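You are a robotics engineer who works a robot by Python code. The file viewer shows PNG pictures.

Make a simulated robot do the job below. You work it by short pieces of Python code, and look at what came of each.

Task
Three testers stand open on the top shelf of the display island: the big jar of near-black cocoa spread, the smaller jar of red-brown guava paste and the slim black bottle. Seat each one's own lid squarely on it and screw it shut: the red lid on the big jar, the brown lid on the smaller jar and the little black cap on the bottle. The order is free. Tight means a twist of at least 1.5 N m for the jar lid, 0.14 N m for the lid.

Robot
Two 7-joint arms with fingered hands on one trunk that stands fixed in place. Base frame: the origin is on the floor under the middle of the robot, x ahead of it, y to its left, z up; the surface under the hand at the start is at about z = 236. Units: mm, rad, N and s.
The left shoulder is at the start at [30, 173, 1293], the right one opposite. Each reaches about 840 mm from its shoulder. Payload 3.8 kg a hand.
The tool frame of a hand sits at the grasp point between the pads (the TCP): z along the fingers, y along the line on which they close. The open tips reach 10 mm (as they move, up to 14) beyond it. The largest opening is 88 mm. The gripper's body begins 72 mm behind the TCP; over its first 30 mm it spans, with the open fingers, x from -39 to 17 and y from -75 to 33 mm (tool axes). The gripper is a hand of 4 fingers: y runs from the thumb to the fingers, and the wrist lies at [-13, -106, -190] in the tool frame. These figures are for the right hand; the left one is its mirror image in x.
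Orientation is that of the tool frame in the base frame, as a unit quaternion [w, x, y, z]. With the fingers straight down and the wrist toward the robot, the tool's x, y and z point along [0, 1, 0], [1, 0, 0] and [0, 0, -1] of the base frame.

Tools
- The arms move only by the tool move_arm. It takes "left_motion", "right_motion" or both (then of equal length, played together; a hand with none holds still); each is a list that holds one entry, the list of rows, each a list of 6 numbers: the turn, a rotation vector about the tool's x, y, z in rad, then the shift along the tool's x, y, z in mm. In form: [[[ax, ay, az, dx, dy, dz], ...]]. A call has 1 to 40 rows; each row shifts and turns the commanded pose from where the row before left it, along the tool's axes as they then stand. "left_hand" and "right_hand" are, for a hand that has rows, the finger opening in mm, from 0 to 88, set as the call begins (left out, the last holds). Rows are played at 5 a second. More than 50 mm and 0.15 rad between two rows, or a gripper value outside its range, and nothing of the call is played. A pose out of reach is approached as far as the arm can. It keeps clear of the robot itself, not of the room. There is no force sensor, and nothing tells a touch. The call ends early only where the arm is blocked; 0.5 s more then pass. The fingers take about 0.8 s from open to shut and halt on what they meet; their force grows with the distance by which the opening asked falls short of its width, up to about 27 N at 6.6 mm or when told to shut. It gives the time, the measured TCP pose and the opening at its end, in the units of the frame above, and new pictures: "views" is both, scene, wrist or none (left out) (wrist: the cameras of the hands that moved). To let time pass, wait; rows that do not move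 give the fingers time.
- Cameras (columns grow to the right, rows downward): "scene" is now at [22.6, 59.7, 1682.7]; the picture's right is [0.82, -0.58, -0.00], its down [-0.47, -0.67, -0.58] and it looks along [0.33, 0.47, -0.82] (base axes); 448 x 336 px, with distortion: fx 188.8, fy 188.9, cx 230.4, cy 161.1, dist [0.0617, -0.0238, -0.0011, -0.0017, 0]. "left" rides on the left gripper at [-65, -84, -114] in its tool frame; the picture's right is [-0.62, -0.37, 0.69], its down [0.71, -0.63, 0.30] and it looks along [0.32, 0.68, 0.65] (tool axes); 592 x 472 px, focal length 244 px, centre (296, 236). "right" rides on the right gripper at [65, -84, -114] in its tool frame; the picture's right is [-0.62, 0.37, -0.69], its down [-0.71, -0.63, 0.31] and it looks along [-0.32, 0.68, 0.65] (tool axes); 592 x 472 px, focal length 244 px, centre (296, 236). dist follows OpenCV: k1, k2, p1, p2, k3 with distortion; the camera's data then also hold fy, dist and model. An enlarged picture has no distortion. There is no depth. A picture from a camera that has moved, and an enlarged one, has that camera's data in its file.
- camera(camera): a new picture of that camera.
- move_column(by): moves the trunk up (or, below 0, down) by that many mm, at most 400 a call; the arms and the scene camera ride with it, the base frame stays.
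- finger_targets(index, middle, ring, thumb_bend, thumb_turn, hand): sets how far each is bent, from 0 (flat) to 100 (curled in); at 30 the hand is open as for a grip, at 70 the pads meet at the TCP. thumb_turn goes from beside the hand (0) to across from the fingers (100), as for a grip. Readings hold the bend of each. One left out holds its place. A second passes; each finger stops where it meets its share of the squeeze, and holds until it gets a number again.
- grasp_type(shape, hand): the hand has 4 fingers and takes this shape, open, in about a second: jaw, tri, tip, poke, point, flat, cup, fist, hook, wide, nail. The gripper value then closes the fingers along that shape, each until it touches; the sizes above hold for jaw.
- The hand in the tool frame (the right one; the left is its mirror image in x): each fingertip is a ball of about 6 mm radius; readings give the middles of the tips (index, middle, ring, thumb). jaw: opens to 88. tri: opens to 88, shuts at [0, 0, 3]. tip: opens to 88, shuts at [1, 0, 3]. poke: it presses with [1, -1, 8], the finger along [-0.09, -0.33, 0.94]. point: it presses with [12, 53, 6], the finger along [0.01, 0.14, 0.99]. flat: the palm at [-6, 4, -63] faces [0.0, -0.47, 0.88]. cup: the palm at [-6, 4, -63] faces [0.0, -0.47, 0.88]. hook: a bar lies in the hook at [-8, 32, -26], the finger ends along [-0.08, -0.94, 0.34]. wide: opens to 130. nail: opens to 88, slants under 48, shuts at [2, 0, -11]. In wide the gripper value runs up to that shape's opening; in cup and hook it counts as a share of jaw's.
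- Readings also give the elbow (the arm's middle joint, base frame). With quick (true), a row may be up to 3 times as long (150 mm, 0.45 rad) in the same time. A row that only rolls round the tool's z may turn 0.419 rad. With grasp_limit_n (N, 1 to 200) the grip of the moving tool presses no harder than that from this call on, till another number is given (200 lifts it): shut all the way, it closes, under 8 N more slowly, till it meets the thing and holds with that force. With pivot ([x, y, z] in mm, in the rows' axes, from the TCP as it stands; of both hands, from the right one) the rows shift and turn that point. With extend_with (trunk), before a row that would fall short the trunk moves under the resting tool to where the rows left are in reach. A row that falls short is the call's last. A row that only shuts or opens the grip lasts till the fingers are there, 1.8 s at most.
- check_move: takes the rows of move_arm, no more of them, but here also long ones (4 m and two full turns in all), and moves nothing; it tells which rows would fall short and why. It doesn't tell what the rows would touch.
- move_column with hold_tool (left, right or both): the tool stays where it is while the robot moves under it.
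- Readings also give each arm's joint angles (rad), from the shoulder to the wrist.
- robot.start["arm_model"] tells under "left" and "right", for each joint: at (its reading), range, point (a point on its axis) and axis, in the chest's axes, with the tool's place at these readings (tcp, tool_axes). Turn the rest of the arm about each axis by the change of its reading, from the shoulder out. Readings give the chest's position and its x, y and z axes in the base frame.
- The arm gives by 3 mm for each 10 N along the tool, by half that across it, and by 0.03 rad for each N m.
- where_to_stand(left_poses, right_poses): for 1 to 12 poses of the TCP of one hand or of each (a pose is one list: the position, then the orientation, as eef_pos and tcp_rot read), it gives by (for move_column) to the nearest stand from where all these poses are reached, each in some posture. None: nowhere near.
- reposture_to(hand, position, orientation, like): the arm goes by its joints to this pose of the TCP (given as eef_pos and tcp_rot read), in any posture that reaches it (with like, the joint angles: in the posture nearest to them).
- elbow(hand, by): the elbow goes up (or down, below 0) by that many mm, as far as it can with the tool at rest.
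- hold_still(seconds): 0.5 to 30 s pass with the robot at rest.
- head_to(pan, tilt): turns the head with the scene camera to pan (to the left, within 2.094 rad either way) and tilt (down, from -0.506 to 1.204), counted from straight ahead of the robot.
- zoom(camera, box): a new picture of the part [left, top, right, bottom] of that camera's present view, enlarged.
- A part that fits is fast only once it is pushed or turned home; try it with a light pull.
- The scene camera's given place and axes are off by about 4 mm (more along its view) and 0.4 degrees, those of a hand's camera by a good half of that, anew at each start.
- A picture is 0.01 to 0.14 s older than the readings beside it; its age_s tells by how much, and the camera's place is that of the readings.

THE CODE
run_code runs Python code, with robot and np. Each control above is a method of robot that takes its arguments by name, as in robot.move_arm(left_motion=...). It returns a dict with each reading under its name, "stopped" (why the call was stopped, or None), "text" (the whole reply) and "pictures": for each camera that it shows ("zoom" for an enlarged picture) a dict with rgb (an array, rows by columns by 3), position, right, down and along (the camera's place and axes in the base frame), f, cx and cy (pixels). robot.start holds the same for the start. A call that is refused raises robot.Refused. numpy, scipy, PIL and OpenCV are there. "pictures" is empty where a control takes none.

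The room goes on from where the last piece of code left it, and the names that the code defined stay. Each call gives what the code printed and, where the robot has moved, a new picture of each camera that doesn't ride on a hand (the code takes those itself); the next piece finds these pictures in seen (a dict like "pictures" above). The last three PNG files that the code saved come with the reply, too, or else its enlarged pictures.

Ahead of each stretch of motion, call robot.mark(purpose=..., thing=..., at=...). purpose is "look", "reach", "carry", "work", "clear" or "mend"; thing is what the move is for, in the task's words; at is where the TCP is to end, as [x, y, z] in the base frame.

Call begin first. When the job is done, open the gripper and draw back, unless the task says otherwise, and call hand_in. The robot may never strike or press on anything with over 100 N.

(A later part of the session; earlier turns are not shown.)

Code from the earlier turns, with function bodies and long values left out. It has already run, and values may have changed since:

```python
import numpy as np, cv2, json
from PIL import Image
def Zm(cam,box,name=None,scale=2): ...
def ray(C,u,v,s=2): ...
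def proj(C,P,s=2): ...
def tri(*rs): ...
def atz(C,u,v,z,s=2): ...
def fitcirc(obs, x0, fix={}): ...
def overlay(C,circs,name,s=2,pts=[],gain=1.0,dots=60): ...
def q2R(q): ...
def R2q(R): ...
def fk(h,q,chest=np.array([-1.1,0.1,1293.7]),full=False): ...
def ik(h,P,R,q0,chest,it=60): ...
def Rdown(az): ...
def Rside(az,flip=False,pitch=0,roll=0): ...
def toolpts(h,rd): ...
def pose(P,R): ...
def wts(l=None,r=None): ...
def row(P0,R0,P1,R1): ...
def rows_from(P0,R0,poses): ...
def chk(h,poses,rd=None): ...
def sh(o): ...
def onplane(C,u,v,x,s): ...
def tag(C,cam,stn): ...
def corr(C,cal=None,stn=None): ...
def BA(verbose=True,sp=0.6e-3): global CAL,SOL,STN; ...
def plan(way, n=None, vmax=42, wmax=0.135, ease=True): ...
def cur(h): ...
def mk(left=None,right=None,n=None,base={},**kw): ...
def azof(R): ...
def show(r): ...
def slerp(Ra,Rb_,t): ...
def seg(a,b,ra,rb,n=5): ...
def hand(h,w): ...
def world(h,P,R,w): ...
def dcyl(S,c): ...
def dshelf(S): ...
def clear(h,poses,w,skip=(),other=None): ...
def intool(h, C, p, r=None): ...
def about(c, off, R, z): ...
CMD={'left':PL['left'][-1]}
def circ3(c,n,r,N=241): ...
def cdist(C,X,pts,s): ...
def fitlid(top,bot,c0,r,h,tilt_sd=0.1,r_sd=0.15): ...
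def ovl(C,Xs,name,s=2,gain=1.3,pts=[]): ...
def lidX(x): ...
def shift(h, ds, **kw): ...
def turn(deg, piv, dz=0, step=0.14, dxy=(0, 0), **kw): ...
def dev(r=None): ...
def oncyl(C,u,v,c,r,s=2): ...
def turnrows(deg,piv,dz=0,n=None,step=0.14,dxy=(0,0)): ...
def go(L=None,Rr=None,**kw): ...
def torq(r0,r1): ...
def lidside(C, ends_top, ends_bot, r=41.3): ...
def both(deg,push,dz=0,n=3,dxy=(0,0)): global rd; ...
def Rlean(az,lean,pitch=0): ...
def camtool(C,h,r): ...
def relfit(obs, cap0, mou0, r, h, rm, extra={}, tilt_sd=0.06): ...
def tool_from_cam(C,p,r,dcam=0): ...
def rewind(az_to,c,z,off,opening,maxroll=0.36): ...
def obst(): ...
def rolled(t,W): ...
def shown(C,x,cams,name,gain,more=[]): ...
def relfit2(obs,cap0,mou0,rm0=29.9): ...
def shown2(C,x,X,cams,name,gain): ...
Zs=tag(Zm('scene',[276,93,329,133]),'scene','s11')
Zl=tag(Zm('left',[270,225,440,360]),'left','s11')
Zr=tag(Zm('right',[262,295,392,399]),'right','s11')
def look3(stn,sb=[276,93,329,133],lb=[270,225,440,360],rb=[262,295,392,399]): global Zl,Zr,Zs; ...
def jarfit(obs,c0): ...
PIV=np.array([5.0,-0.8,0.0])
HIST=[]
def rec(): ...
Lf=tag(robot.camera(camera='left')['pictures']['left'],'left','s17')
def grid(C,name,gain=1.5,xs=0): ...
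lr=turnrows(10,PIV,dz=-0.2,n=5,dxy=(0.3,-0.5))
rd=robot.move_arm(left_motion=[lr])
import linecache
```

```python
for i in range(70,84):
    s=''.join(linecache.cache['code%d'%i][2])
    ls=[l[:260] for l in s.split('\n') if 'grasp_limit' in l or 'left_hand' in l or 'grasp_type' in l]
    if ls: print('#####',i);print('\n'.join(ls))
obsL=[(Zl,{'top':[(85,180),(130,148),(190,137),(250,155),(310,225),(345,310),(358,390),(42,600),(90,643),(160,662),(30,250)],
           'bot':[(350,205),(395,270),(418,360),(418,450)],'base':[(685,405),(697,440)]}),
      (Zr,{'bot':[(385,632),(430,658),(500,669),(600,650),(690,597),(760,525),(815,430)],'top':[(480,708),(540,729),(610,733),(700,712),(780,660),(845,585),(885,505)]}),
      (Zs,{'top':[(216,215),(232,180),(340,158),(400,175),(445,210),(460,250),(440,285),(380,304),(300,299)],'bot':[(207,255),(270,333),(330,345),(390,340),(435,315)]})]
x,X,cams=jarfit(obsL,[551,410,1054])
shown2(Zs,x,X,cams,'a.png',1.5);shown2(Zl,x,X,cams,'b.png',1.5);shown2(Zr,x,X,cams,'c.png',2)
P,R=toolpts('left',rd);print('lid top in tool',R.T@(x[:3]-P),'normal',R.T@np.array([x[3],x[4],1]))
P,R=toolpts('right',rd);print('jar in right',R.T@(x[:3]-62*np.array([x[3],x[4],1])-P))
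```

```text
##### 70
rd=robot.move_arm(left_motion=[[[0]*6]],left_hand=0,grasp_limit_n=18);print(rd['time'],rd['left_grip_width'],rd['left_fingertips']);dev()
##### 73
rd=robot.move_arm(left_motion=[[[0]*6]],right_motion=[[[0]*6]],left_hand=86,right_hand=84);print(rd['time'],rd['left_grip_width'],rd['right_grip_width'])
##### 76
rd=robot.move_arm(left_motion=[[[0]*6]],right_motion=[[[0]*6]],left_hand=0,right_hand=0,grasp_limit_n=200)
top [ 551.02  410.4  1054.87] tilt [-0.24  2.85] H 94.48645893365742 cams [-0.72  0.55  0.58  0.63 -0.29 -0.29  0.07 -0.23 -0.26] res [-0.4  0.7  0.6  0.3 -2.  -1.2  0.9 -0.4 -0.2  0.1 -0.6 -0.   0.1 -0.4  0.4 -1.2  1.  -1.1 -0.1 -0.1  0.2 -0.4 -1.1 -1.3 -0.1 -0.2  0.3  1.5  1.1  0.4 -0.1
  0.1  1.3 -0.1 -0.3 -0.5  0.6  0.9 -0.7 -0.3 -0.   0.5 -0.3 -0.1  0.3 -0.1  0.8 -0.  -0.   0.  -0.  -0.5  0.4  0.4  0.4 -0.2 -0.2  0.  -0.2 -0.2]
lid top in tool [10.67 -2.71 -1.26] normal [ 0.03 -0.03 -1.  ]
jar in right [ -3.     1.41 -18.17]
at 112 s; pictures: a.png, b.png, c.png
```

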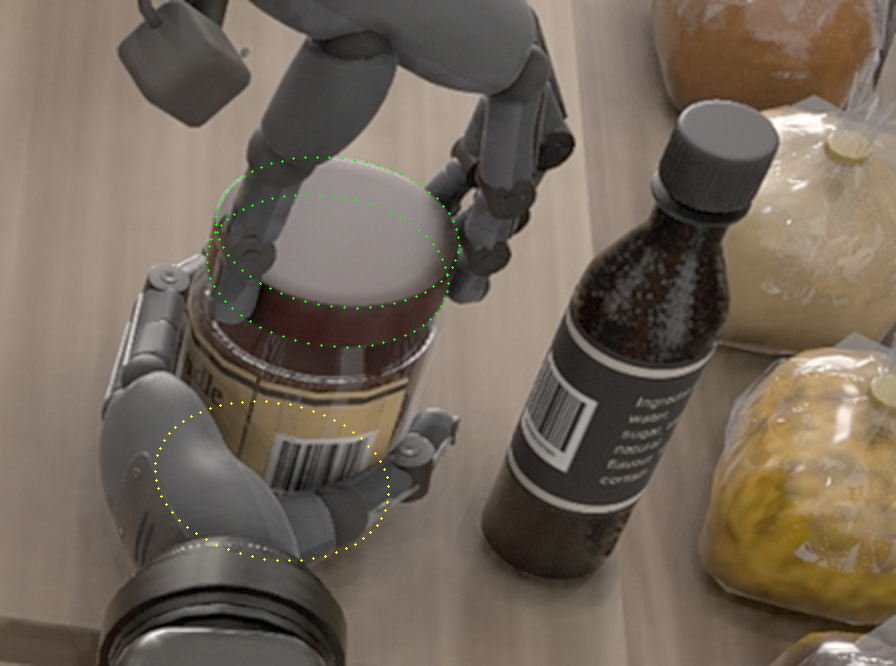

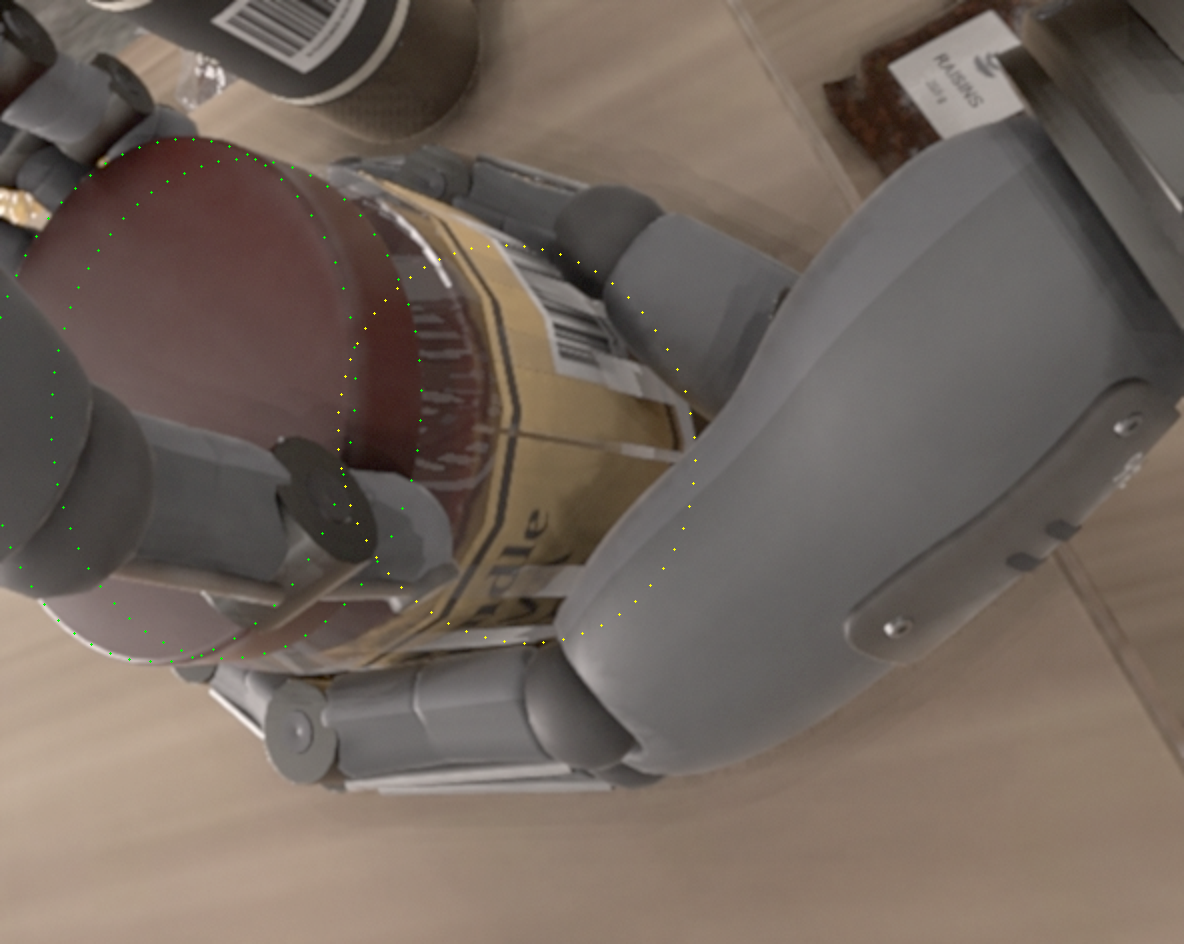

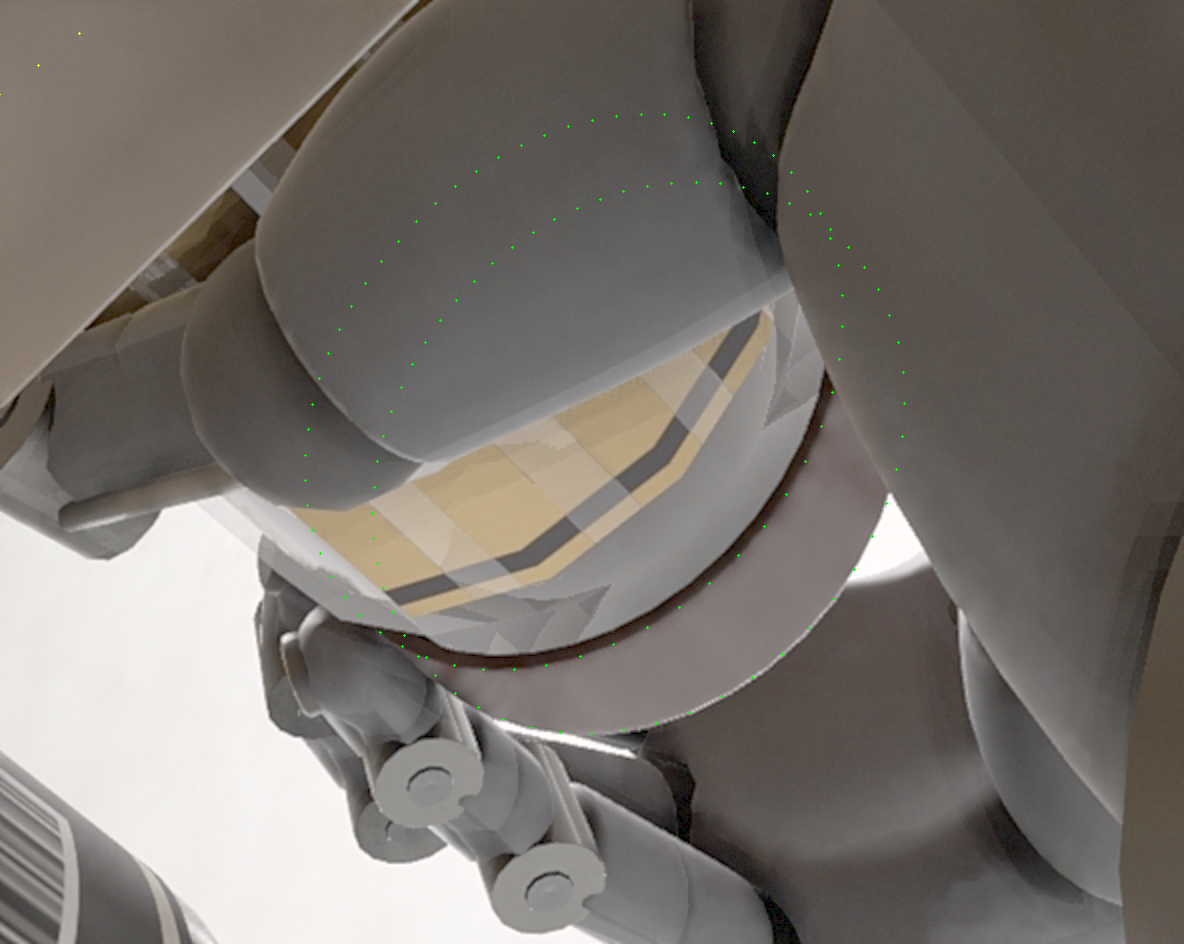

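```python
picks={
0:dict(top=[(240,124),(330,111),(420,132),(520,225),(570,340),(575,470),(110,835),(200,880),(260,888),(90,245),(30,360)],bot=[(545,210),(610,280),(648,380),(657,480),(640,620),(600,720)],seam=(672,832)),
1:dict(top=[(240,120),(340,101),(430,122),(530,215),(585,330),(598,450),(95,803),(180,865),(280,888),(130,202),(50,335)],bot=[(570,200),(630,275),(670,380),(678,480),(660,620)],seam=(750,742)),
2:dict(top=[(260,118),(335,104),(430,126),(530,215),(585,330),(598,450),(115,833),(200,880),(270,892),(150,178),(60,305)],bot=[(570,200),(630,275),(670,380),(680,480),(665,620),(630,705)],seam=(772,716)),
3:dict(top=[(160,127),(215,117),(280,135),(345,205),(378,290),(380,390),(70,602),(130,635),(180,640),(95,165),(25,272)],bot=[(385,195),(425,270),(441,350),(432,450),(410,515)],seam=(490,553)),
4:dict(top=[(165,110),(230,98),(300,118),(375,190),(410,280),(410,380),(78,577),(140,615),(200,626),(85,175),(38,260)],bot=[(410,185),(450,260),(468,340),(460,430)],seam=(543,452)),
5:dict(top=obsL[0][1]['top'],bot=obsL[0][1]['bot'],seam=(512,434))}
# camera in tool frame, from the present reading
P,R=toolpts('left',rd);Dn=corr(HIST[5][7],stn={})
def toolcam(C):
    D=corr(C,stn={});E=dict(D)
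    # use the same rigid mount: rotate from this picture's wide view
    return E
Lnow=corr(Lf,stn={})
import copy
def in_tool(C,ref):
    # ref: (zoomed picture now with the same box) -> tool frame
    D=corr(ref,stn={});E=dict(C);F=np.diag([1,-1,-1.])@R.T
    E['position']=F@(D['position']-P)
    for k in('right','down','along'):E[k]=F@D[k]
    return E
refA=tag(Zm('left',[270,225,440,360]),'left','x');refB=tag(Zm('left',[270,215,520,415]),'left','x')
for i,h in enumerate(HIST):
    E=in_tool(h[7],refA if i<3 else refB);pk=picks[i]
    xx,res=fitlid([(E,pk['top'],2)],[(E,pk['bot'],2)],[5,1,1],33.65,13.4,tilt_sd=0.02)
    cc=xx[:2]-30*xx[3:5]
    p,a=oncyl(E,*pk['seam'],cc,35.3)
    ty={0:-40.8,1:-40.2,2:-42.1,3:-40,4:-37.9,5:-37.2}[i]
    at=np.degrees(np.arctan2(-ty-xx[1],h[5]-xx[0]))
    print(h[:6],'lid c %.1f y %.1f z %.1f'%(xx[0],-xx[1],-xx[2]),'tilt',np.round(np.degrees(xx[3:5]),1),'seam',a,'z',p[2],'thumb %.1f'%at,'thumb-seam %.1f'%(at-a))
for i in (0,1,2,3,4,5): Image.fromarray(HIST[i][7]['rgb']).save('h%d.png'%i) if False else None
```

```text
(102.4, np.float64(12.0), np.float64(-8.3), np.float64(-5.9), np.float64(-6.6), -0.8) lid c 5.4 y -2.9 z -1.1 tilt [-1.4 -0.5] seam 94.5 z -30.7 thumb 99.3 thumb-seam 4.8
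(104.0, np.float64(-8.0), np.float64(15.3), np.float64(16.0), np.float64(-23.6), -9.0) lid c 3.7 y -3.9 z -1.4 tilt [-0.3  0.1] seam 109.5 z -29.1 thumb 109.3 thumb-seam -0.2
(105.2, np.float64(-20.0), np.float64(23.8), np.float64(20.3), np.float64(-32.1), -5.3) lid c 3.8 y -4.2 z -1.8 tilt [-1.1  0. ] seam 114.7 z -30.5 thumb 103.6 thumb-seam -11.1
(108.5, np.float64(5.0), np.float64(-3.7), np.float64(-5.3), np.float64(-6.6), -2.8) lid c 6.2 y -1.6 z -0.9 tilt [0.1 0.2] seam 107.2 z -31.6 thumb 103.2 thumb-seam -4.0
(110.2, np.float64(-19.0), np.float64(22.4), np.float64(21.5), np.float64(-33.5), -12.0) lid c 2.4 y -2.0 z -0.7 tilt [-0.3  1.6] seam 125.5 z -31.6 thumb 111.9 thumb-seam -13.6
(111.7, np.float64(-29.0), np.float64(17.7), np.float64(18.0), np.float64(-29.3), -7.3) lid c 10.5 y -1.9 z -0.7 tilt [2.8 1. ] seam 135.7 z -30.9 thumb 116.7 thumb-seam -19.0
at 112 s; pictures: 333_zoom.png, 334_zoom.png
```

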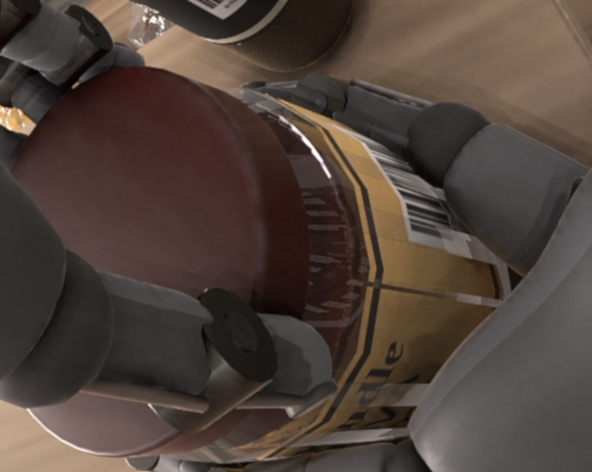

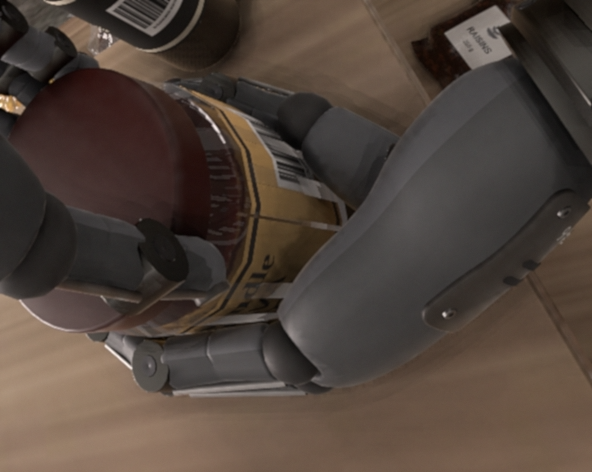

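```python
o=robot.camera(camera='left');print(list(o.keys()));print(o['text'][:1500])
```

```text
['stopped', 'text', 'taken', 'pictures']
taken
at 112 s; pictures: none, as the robot has not moved
```

```python
SM=np.array([550.3,408.0])
PIV=np.array([2.5,-1.5,0.])
P0,R0=CMD['left']
AZN=85
def lp(a,z=1051.3): 
    return (about(SM-[1.0,0],PIV,Rdown(a),z),Rdown(a))
# rows: settle on centre, then pure rolls, last row re-centres
Pa=np.r_[SM-[1.0,0],1052.0]
rows=[[0.]*6, row(P0,R0,Pa,Rdown(-22))]
tot=np.radians(AZN-6+22);k=5
rows+=[[0,0,-float(tot/k),0,0,0]]*k
Pe,Re=lp(AZN)
rows+=[row(Pa,Rdown(AZN-6),Pe,Re)]
Pr,Rr=CMD['right']
RA=[(Pr+[0,0,-2.6*min(1,max(0,(i-1)/5))],Rr) for i in range(len(rows))]
rr=rows_from(Pr,Rr,RA)
print(clear('left',[(Pa,Rdown(a)) for a in range(-22,86,8)]+[(Pe,Re)],80,skip=('small',),other=[RA[-1]]))
o=robot.check_move(left_motion=[rows],right_motion=[rr]);print(sh(o));assert o['text'].startswith('every')
robot.mark(purpose='mend',thing='brown lid',at=[float(v) for v in Pe])
CMD['left']=(Pe,Re);CMD['right']=RA[-1]
rd=robot.move_arm(left_motion=[rows],right_motion=[rr],left_hand=80);show(rd);dev();print(rd['left_fingertips'],rd['right_fingertips'])
look3('s22',sb=[266,94,326,142],lb=[270,215,460,365],rb=[262,260,462,420])
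```

```text
{'big': (95.6, 'fing', 14), 'bottle': (19.7, 'fing', 0), 'shelf': (82.3, 'fing', 14), 'other': (16.6, 'thumb', 0)}
['every row is in reach', 'left fingertips at the last pose, as now bent (base frame): [[563.0, 440.0, 1046.0], [549.0, 444.0, 1048.0], [534.0, 444.0, 1052.0], [557.0, 372.0, 1048.0]]']
t 114.2 stopped None chest [0.5, -0.6, 1162.3]
left [ 554.5  409.9 1053.2] yaz 84.7 z [0.002, -0.0, -1.0] w 73.7 bend [41.0, 40.0, 43.0, 38.0, 93.0] q [0.499, 0.733, 0.508, 1.377, -1.414, 1.323, 1.911] elb [247.7, 339.4, 1337.2]
right [567.2 408.3 988.6] yaz 97.9 z [0.991, 0.137, 0.0] w 60.1 bend [40.0, 45.0, 44.0, 41.0, 99.0] q [-1.054, 1.826, -0.674, 0.77, 0.4, -0.621, -1.382] elb [202.5, 102.6, 1148.0]
["left joints allow a turn about the tool's z of: [2.793, -0.873]", "right joints allow a turn about the tool's z of: [0.524, -0.873]"]
left meas-cmd [2.58 0.62 1.9 ] rot(mrad) [-0.09 -2.   -4.76] | fk-cmd [ 2.76 -1.35  2.23] [ 0.04 -4.7  -7.51]
right meas-ref [-1.85 -1.11  0.2 ] rot(mrad) [ 4.23  0.3  -2.25]
[[-6.3, 33.4, 6.4], [8.4, 37.8, 5.7], [22.0, 36.3, 0.3], [-8.4, -39.9, 2.8]] [[3.8, 39.4, 2.6], [-8.7, 33.5, 3.9], [-22.9, 35.1, 0.0], [-0.4, -34.1, 3.6]]
lid [ 551.87  408.64 1053.19]
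at 114 s; pictures: scene, a.png, b.png, c.png
```

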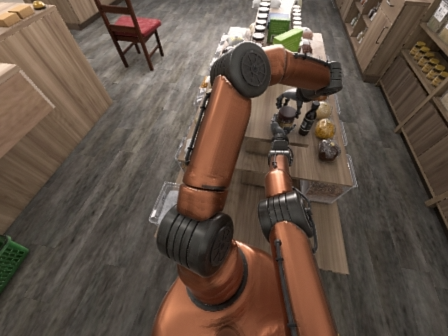

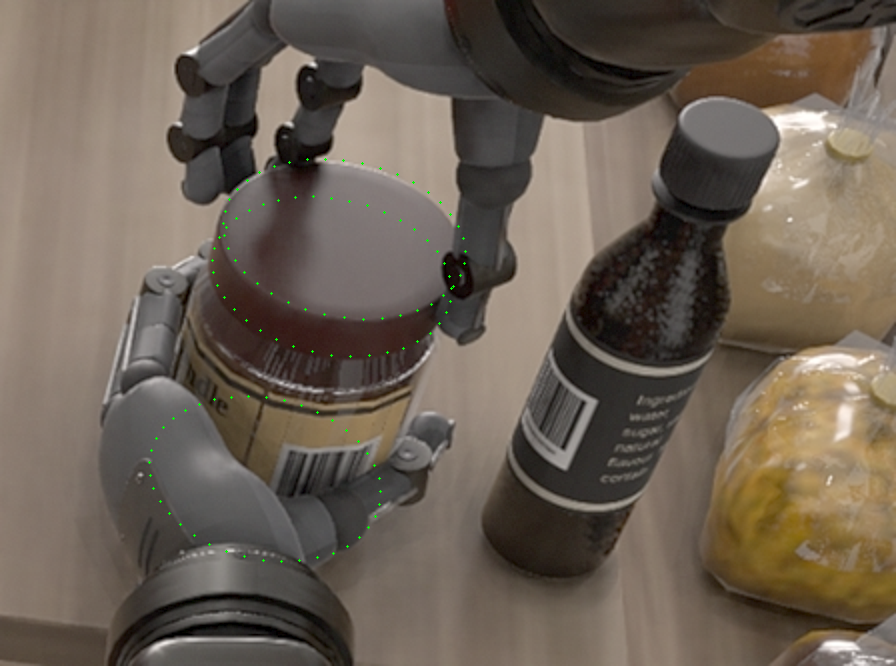

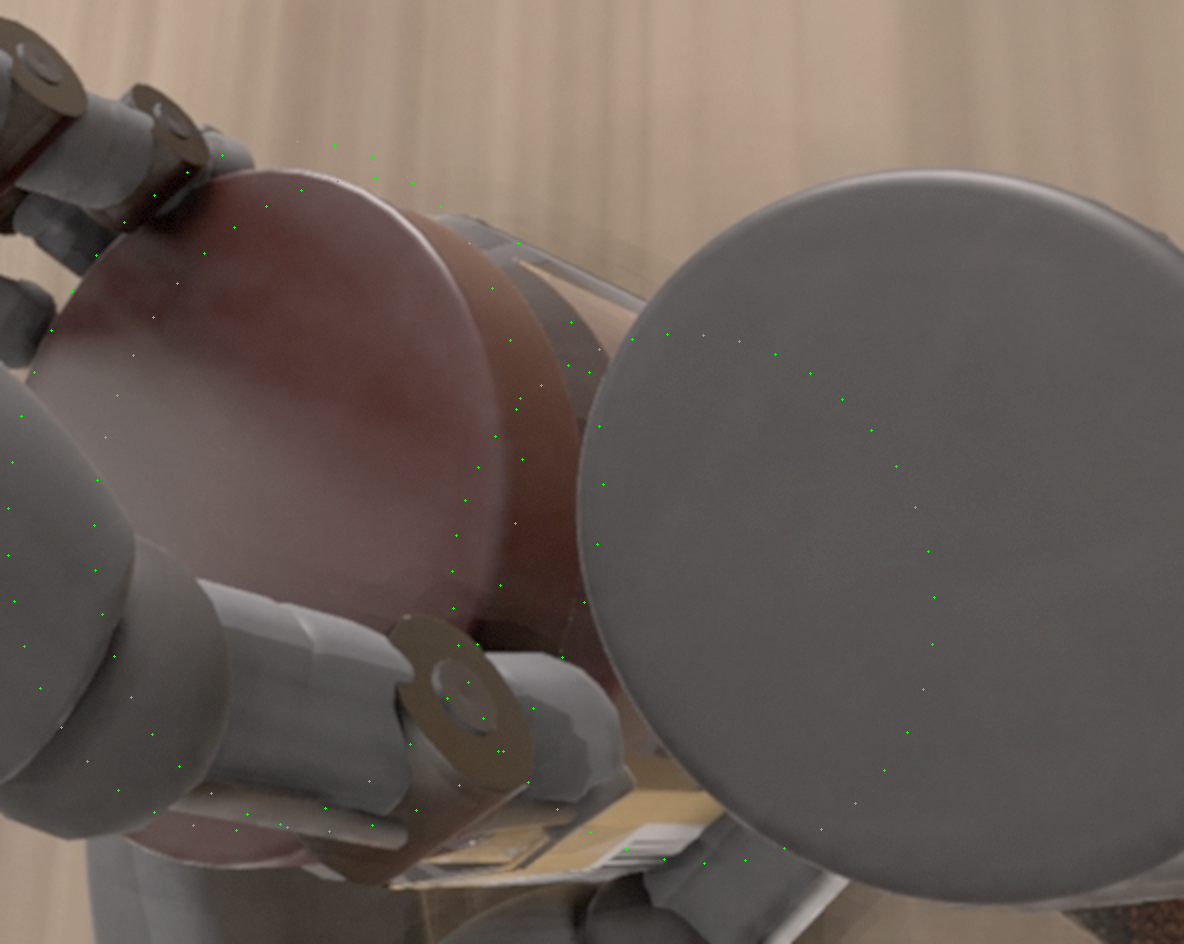

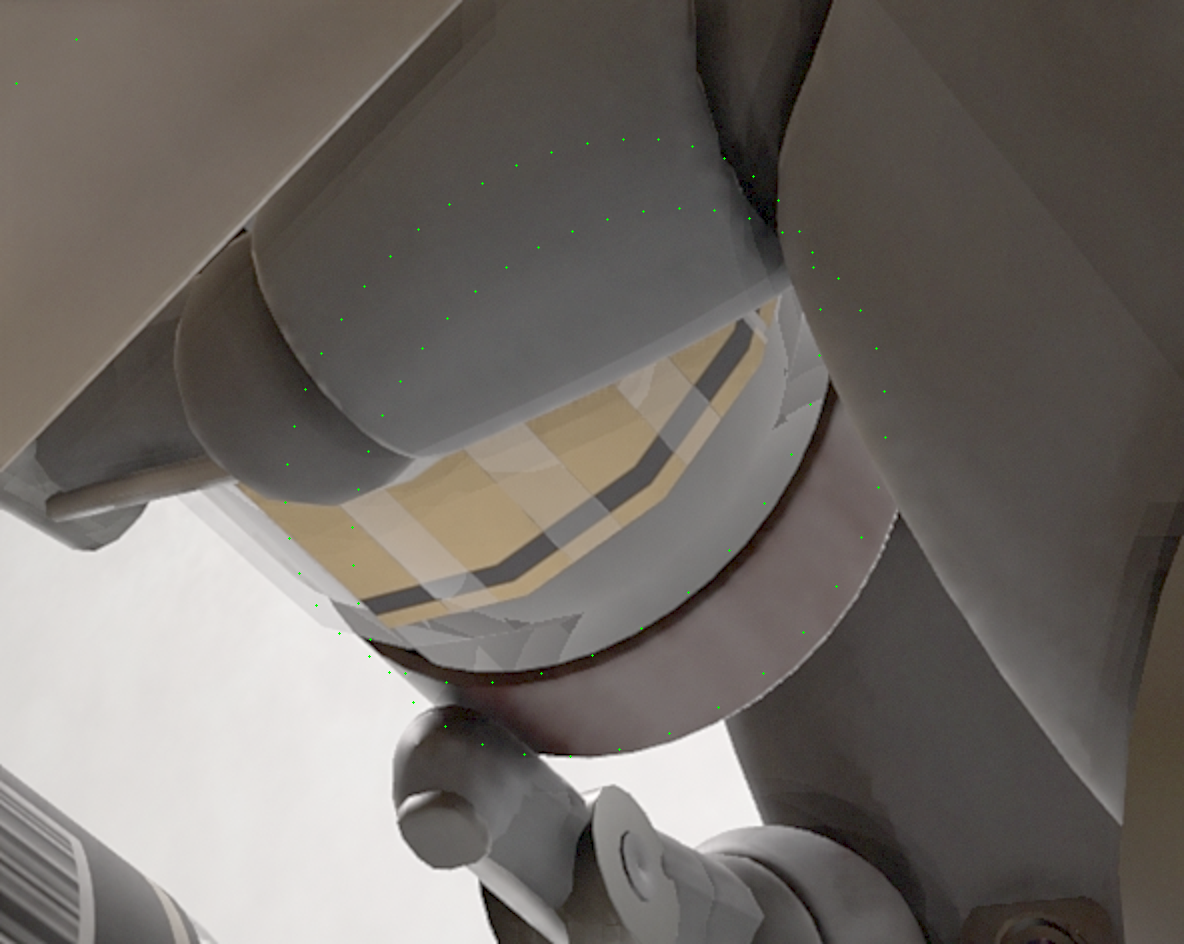

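```python
R=CMD['left'][1]
rd=shift('left',[R@np.array([0.8,-2.2,1.5])],left_hand=88);show(rd);dev();print(rd['left_fingertips'],rd['right_fingertips'])
look3('s23',sb=[266,94,326,142],lb=[270,215,460,365],rb=[262,260,462,420])
```

```text
t 117.1 stopped None chest [0.4, -0.7, 1162.3]
left [ 552.5  407.4 1051.1] yaz 84.5 z [0.002, -0.004, -1.0] w 90.3 bend [32.0, 29.0, 31.0, 38.0, 99.0] q [0.501, 0.731, 0.508, 1.389, -1.414, 1.319, 1.918] elb [250.8, 341.0, 1334.8]
right [567.4 408.2 988.6] yaz 97.9 z [0.991, 0.137, -0.001] w 59.7 bend [40.0, 45.0, 44.0, 41.0, 100.0] q [-1.054, 1.826, -0.674, 0.766, 0.403, -0.621, -1.384] elb [199.5, 101.8, 1150.4]
["left joints allow a turn about the tool's z of: [2.793, -0.873]"]
left meas-cmd [1.57 0.25 1.3 ] rot(mrad) [-4.08 -1.82 -8.76] | fk-cmd [ 2.05 -0.88  1.5 ] [-2.27 -3.46 -9.24]
right meas-ref [-1.65 -1.21  0.2 ] rot(mrad) [ 6.95  1.9  -2.35]
[[-5.5, 47.7, 3.2], [8.8, 51.4, 2.4], [22.6, 48.4, -0.7], [1.8, -49.0, 1.2]] [[4.8, 39.7, 2.4], [-9.8, 33.3, 4.0], [-22.9, 35.1, 0.0], [-1.0, -33.9, 3.3]]
lid [ 549.87  406.15 1051.1 ]
at 117 s; pictures: scene, a.png, b.png, c.png
```

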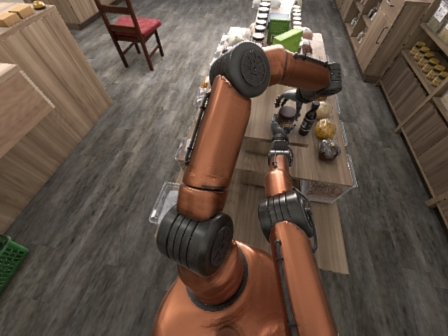

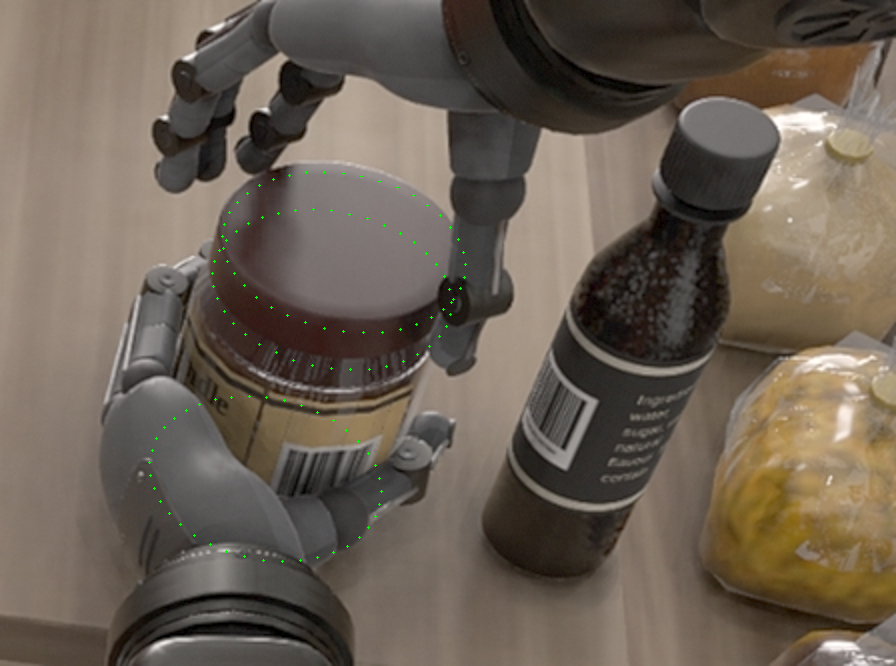

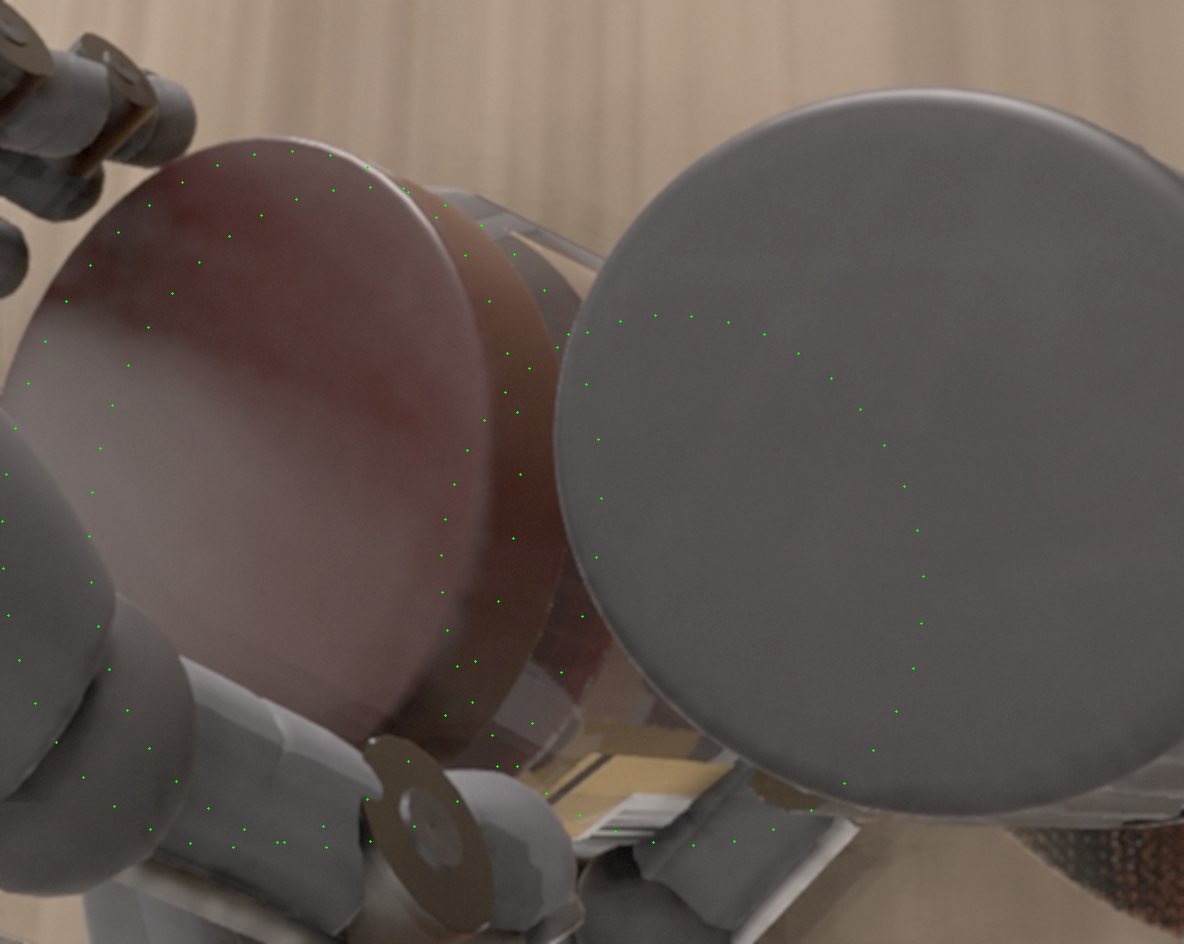

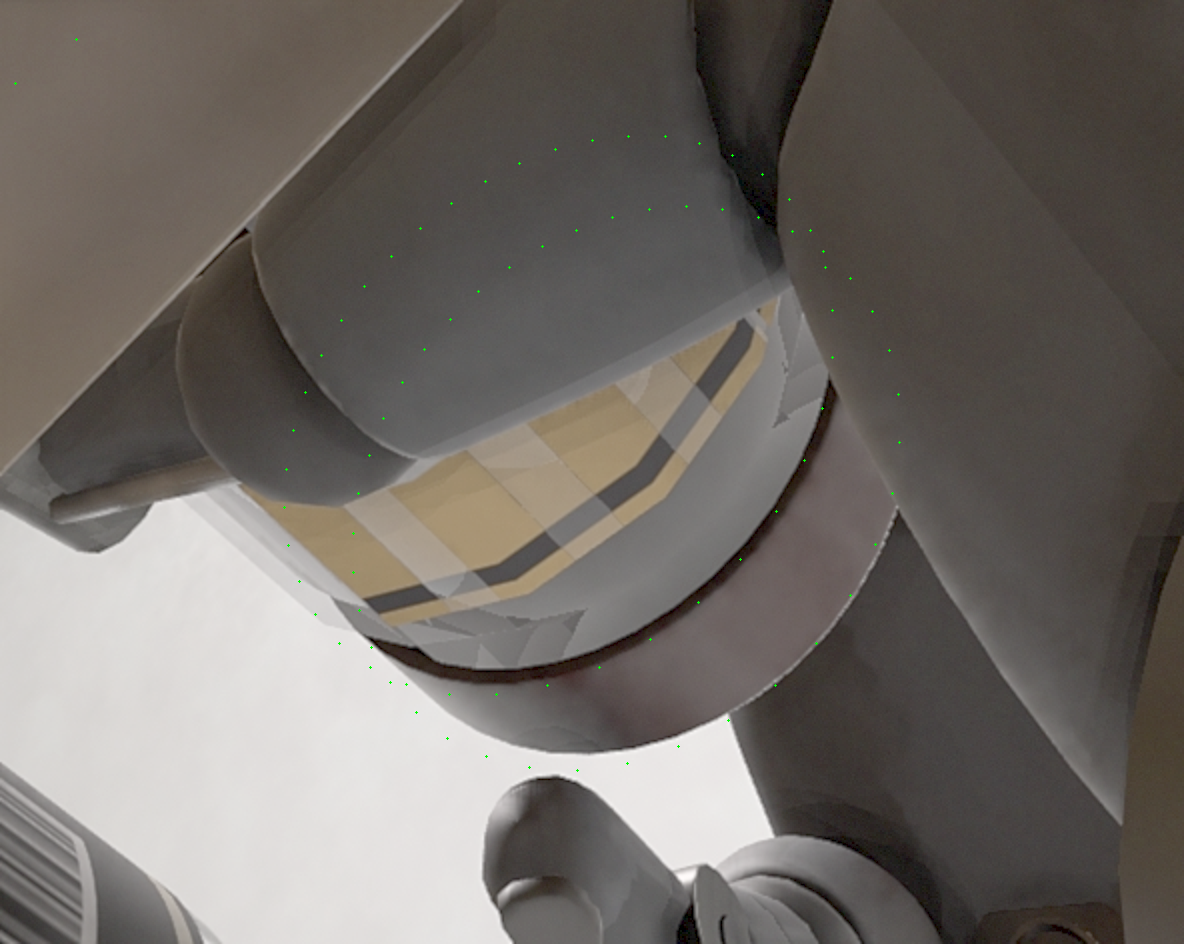

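```python
obsL=[(Zl,{'top':[(165,168),(220,143),(280,137),(350,155),(420,215),(470,300),(492,420),(490,520),(100,222),(45,295),(10,380)],
           'bot':[(440,198),(500,255),(545,335),(560,590),(520,680),(470,745)]}),
      (Zr,{'bot':[(378,648),(430,674),(500,684),(600,668),(690,616),(765,540),(820,435)],'top':[(465,717),(520,743),(590,753),(680,735),(770,688),(845,605),(895,515)]}),
      (Zs,{'top':[(218,235),(240,183),(320,160),(390,176),(440,210),(435,290),(390,316),(310,314),(250,285)],'bot':[(209,265),(240,320),(300,350),(360,354),(420,333)]})]
x,X,cams=jarfit(obsL,[550,408,1053])
P,R=toolpts('left',rd);print('lid top in tool',R.T@(x[:3]-P),'normal',R.T@np.array([x[3],x[4],1]))
def lid_in_tool(top,bot):
    P,R=toolpts('left',rd);D=corr(Zl,stn={})
    xx,res=fitlid([(D,top,2)],[(D,bot,2)],P+R@PIV,33.65,13.4,tilt_sd=0.02);print('left cam only: lid in tool',R.T@(xx[:3]-P),'tilt',np.degrees(xx[3:5]),np.abs(res).max())
lid_in_tool(obsL[0][1]['top'],obsL[0][1]['bot'])
```

```text
top [ 549.81  408.88 1053.43] tilt [-0.22  0.1 ] H 94.5 cams [ 0.05  0.63  0.73  0.01 -0.02 -0.79 -0.06 -0.61  0.04] res [ 0.1  0.6  0.4  0.3 -0.5  0.5  0.5  2.1 -0.2  0.3 -0.3 -0.4 -1.9 -2.1  0.6 -0.1 -0.7  0.4  0.1 -0.   1.2  0.5 -0.4 -2.1 -0.8 -0.6 -0.2 -0.2  0.7 -0.5  0.7
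 -0.1 -0.4 -0.1 -0.4  0.  -1.5  0.2  0.5  0.5 -1.  -0.4 -0.  -0.5 -0.5 -0.1  0.   0.   0.   0.   0.   0.   0.4  0.5  0.  -0.  -0.5 -0.  -0.4  0. ]
lid top in tool [ 2.81  1.21 -2.34] normal [ 0. -0. -1.]
left cam only: lid in tool [ 3.08  0.8  -0.9 ] tilt [-0.54 -0.83] 2.2
at 117 s; pictures: none, as the robot has not moved
```

```python
Pl,Rl=CMD['left'];Pr,Rr=CMD['right']
robot.mark(purpose='work',thing='brown lid',at=[float(v) for v in Pl])
rd=go([(Pl+Rl@np.array([1.3,1.5,0]),Rl)],[(Pr+[0,0,-2.0],Rr)],left_hand=0,grasp_limit_n=200);print(rd['time'],rd['left_grip_width'],rd['left_bend'],rd['left_fingertips'])
rd=robot.move_arm(left_motion=[[[0.]*6]],left_hand=0);show(rd);dev();print(rd['left_fingertips'],rd['right_fingertips'])
PIV=np.array([1.7,-1.0,-1.5]);SM=np.array([549.8,408.9])
look3('s24',sb=[266,94,326,142],lb=[270,215,460,365],rb=[262,260,462,420]);rec()
```

```text
117.8 72.2 [40.0, 38.0, 38.0, 35.0, 98.0] [[-5.3, 38.0, 2.4], [8.8, 40.2, 3.3], [22.8, 41.8, 0.0], [0.1, -43.6, 2.9]]
t 118.5 stopped None chest [0.2, -0.7, 1162.3]
left [ 552.2  409.1 1050. ] yaz 84.5 z [0.002, -0.004, -1.0] w 64.3 bend [44.0, 43.0, 48.0, 38.0, 98.0] q [0.506, 0.73, 0.506, 1.391, -1.414, 1.314, 1.916] elb [249.2, 341.4, 1335.4]
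right [567.7 407.9 988.2] yaz 97.8 z [0.991, 0.135, -0.001] w 59.7 bend [40.0, 45.0, 44.0, 41.0, 100.0] q [-1.051, 1.827, -0.674, 0.764, 0.4, -0.625, -1.381] elb [197.8, 100.2, 1148.2]
["left joints allow a turn about the tool's z of: [2.793, -0.873]"]
left meas-cmd [2.43 0.34 0.2 ] rot(mrad) [-4.08 -1.82 -8.76] | fk-cmd [1.9  0.01 0.21] [-2.76 -2.3  -8.74]
right meas-ref [-1.35 -1.51  1.8 ] rot(mrad) [ 8.37  2.   -3.76]
[[-5.8, 35.3, 2.1], [8.9, 34.4, 4.3], [22.9, 29.4, 0.4], [-0.4, -41.7, 3.6]] [[4.5, 38.4, 2.6], [-9.8, 33.3, 4.0], [-22.9, 35.1, 0.0], [-1.0, -33.9, 3.3]]
lid [ 550.41  408.27 1051.5 ]
torque L -0.06 (fk -0.06) R -0.07
at 119 s; pictures: scene, a.png, b.png, c.png
```

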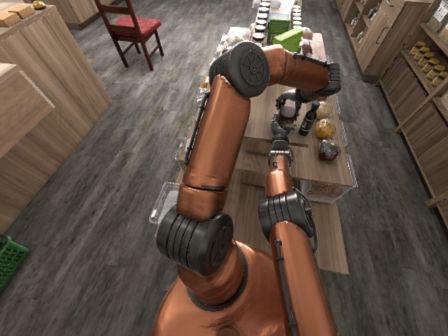

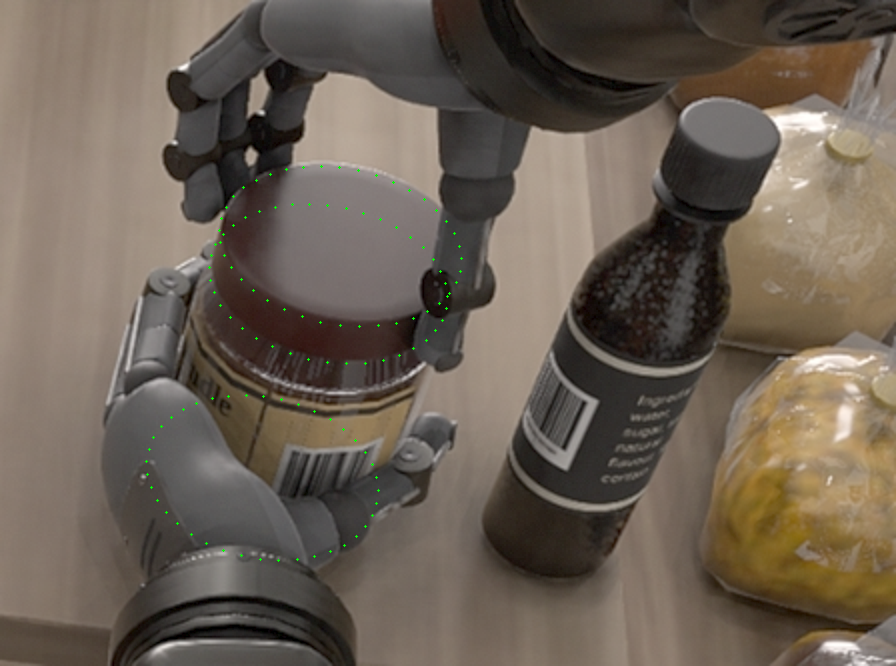

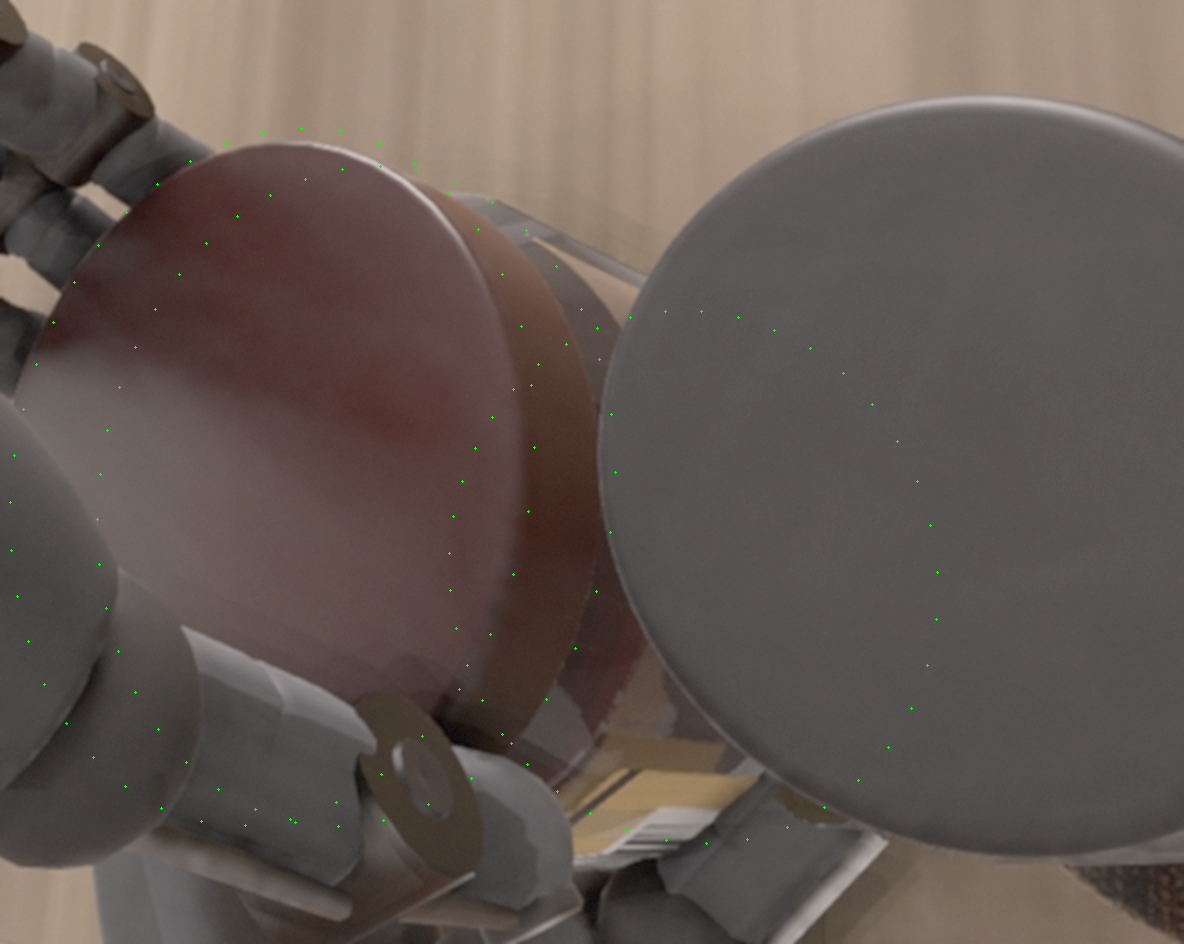

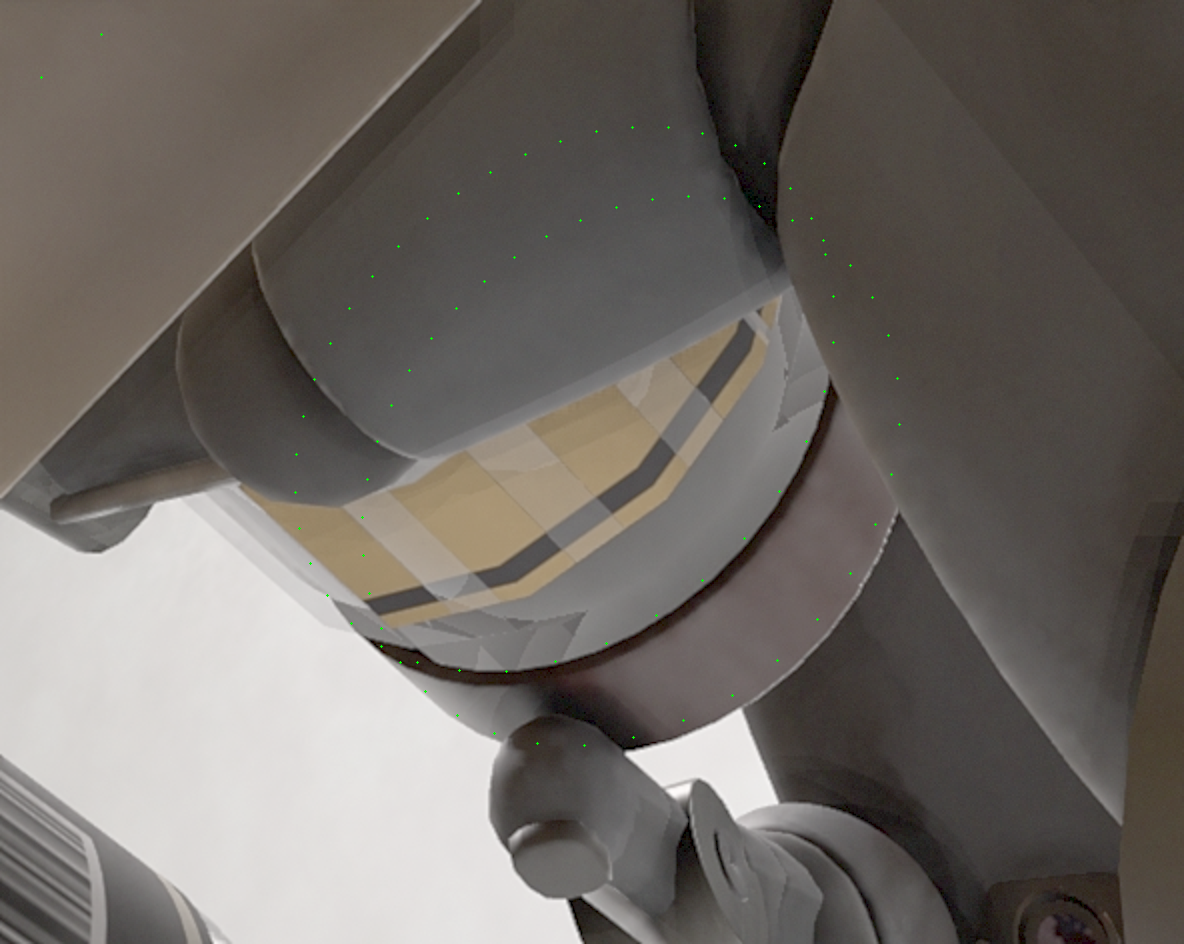

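```python
def tw(deg,n,dx=0.,dy=0.,dz=0.,stn='s'):
    global rd
    R=CMD['left'][1];d=R@np.array([dx,dy,0.])
    lr=turnrows(deg,PIV,dz=dz,n=n,dxy=(d[0],d[1]))
    rd=robot.move_arm(left_motion=[lr]);show(rd);dev();print(rd['left_fingertips'],rd['right_fingertips'])
    look3(stn,sb=[266,94,326,142],lb=[270,215,460,365],rb=[262,260,462,420]);rec()
    P,R=toolpts('left',rd);Pf,Rf_=fk('left',rd['left_joint angles'],np.array(rd['chest position']))
    print('left offset in tool',R.T@(P-CMD['left'][0]-[2.1,0.1,0.3]),R.T@(Pf-CMD['left'][0]-[2.1,0.1,0.3]))
tw(15,7,dx=1.2,stn='s25')
```

```text
t 120.4 stopped None chest [-1.0, 0.5, 1162.9]
left [ 550.4  407.9 1051. ] yaz 70.5 z [0.002, -0.0, -1.0] w 61.7 bend [45.0, 45.0, 51.0, 40.0, 96.0] q [0.588, 0.668, 0.56, 1.518, -1.487, 1.161, 1.785] elb [226.0, 355.9, 1345.9]
right [568.5 407.2 990.3] yaz 96.6 z [0.993, 0.116, 0.0] w 59.7 bend [40.0, 46.0, 45.0, 41.0, 100.0] q [-1.056, 1.831, -0.674, 0.761, 0.443, -0.618, -1.417] elb [201.3, 105.0, 1149.8]
["left joints allow a turn about the tool's z of: [2.618, -1.222]"]
left meas-cmd [ 1.67 -0.48  1.2 ] rot(mrad) [-0.35 -1.97  9.57] | fk-cmd [0.13 0.14 0.39] [ 0.12 -1.21 12.36]
right meas-ref [-0.55 -2.21  3.9 ] rot(mrad) [  5.64   0.39 -23.61]
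[[-4.0, 33.4, 3.3], [10.0, 33.2, 3.1], [23.3, 27.6, -0.2], [-5.6, -38.6, 3.4]] [[4.5, 38.4, 2.6], [-9.8, 33.3, 4.0], [-22.8, 33.9, 1.2], [-1.0, -33.9, 3.3]]
lid [ 548.46  407.52 1052.5 ]
torque L 0.55 (fk 0.65) R 0.59
left offset in tool [ 0.21 -0.69 -0.9 ] [ 1.87 -0.61 -0.09]
at 120 s; pictures: scene, a.png, b.png, c.png
```

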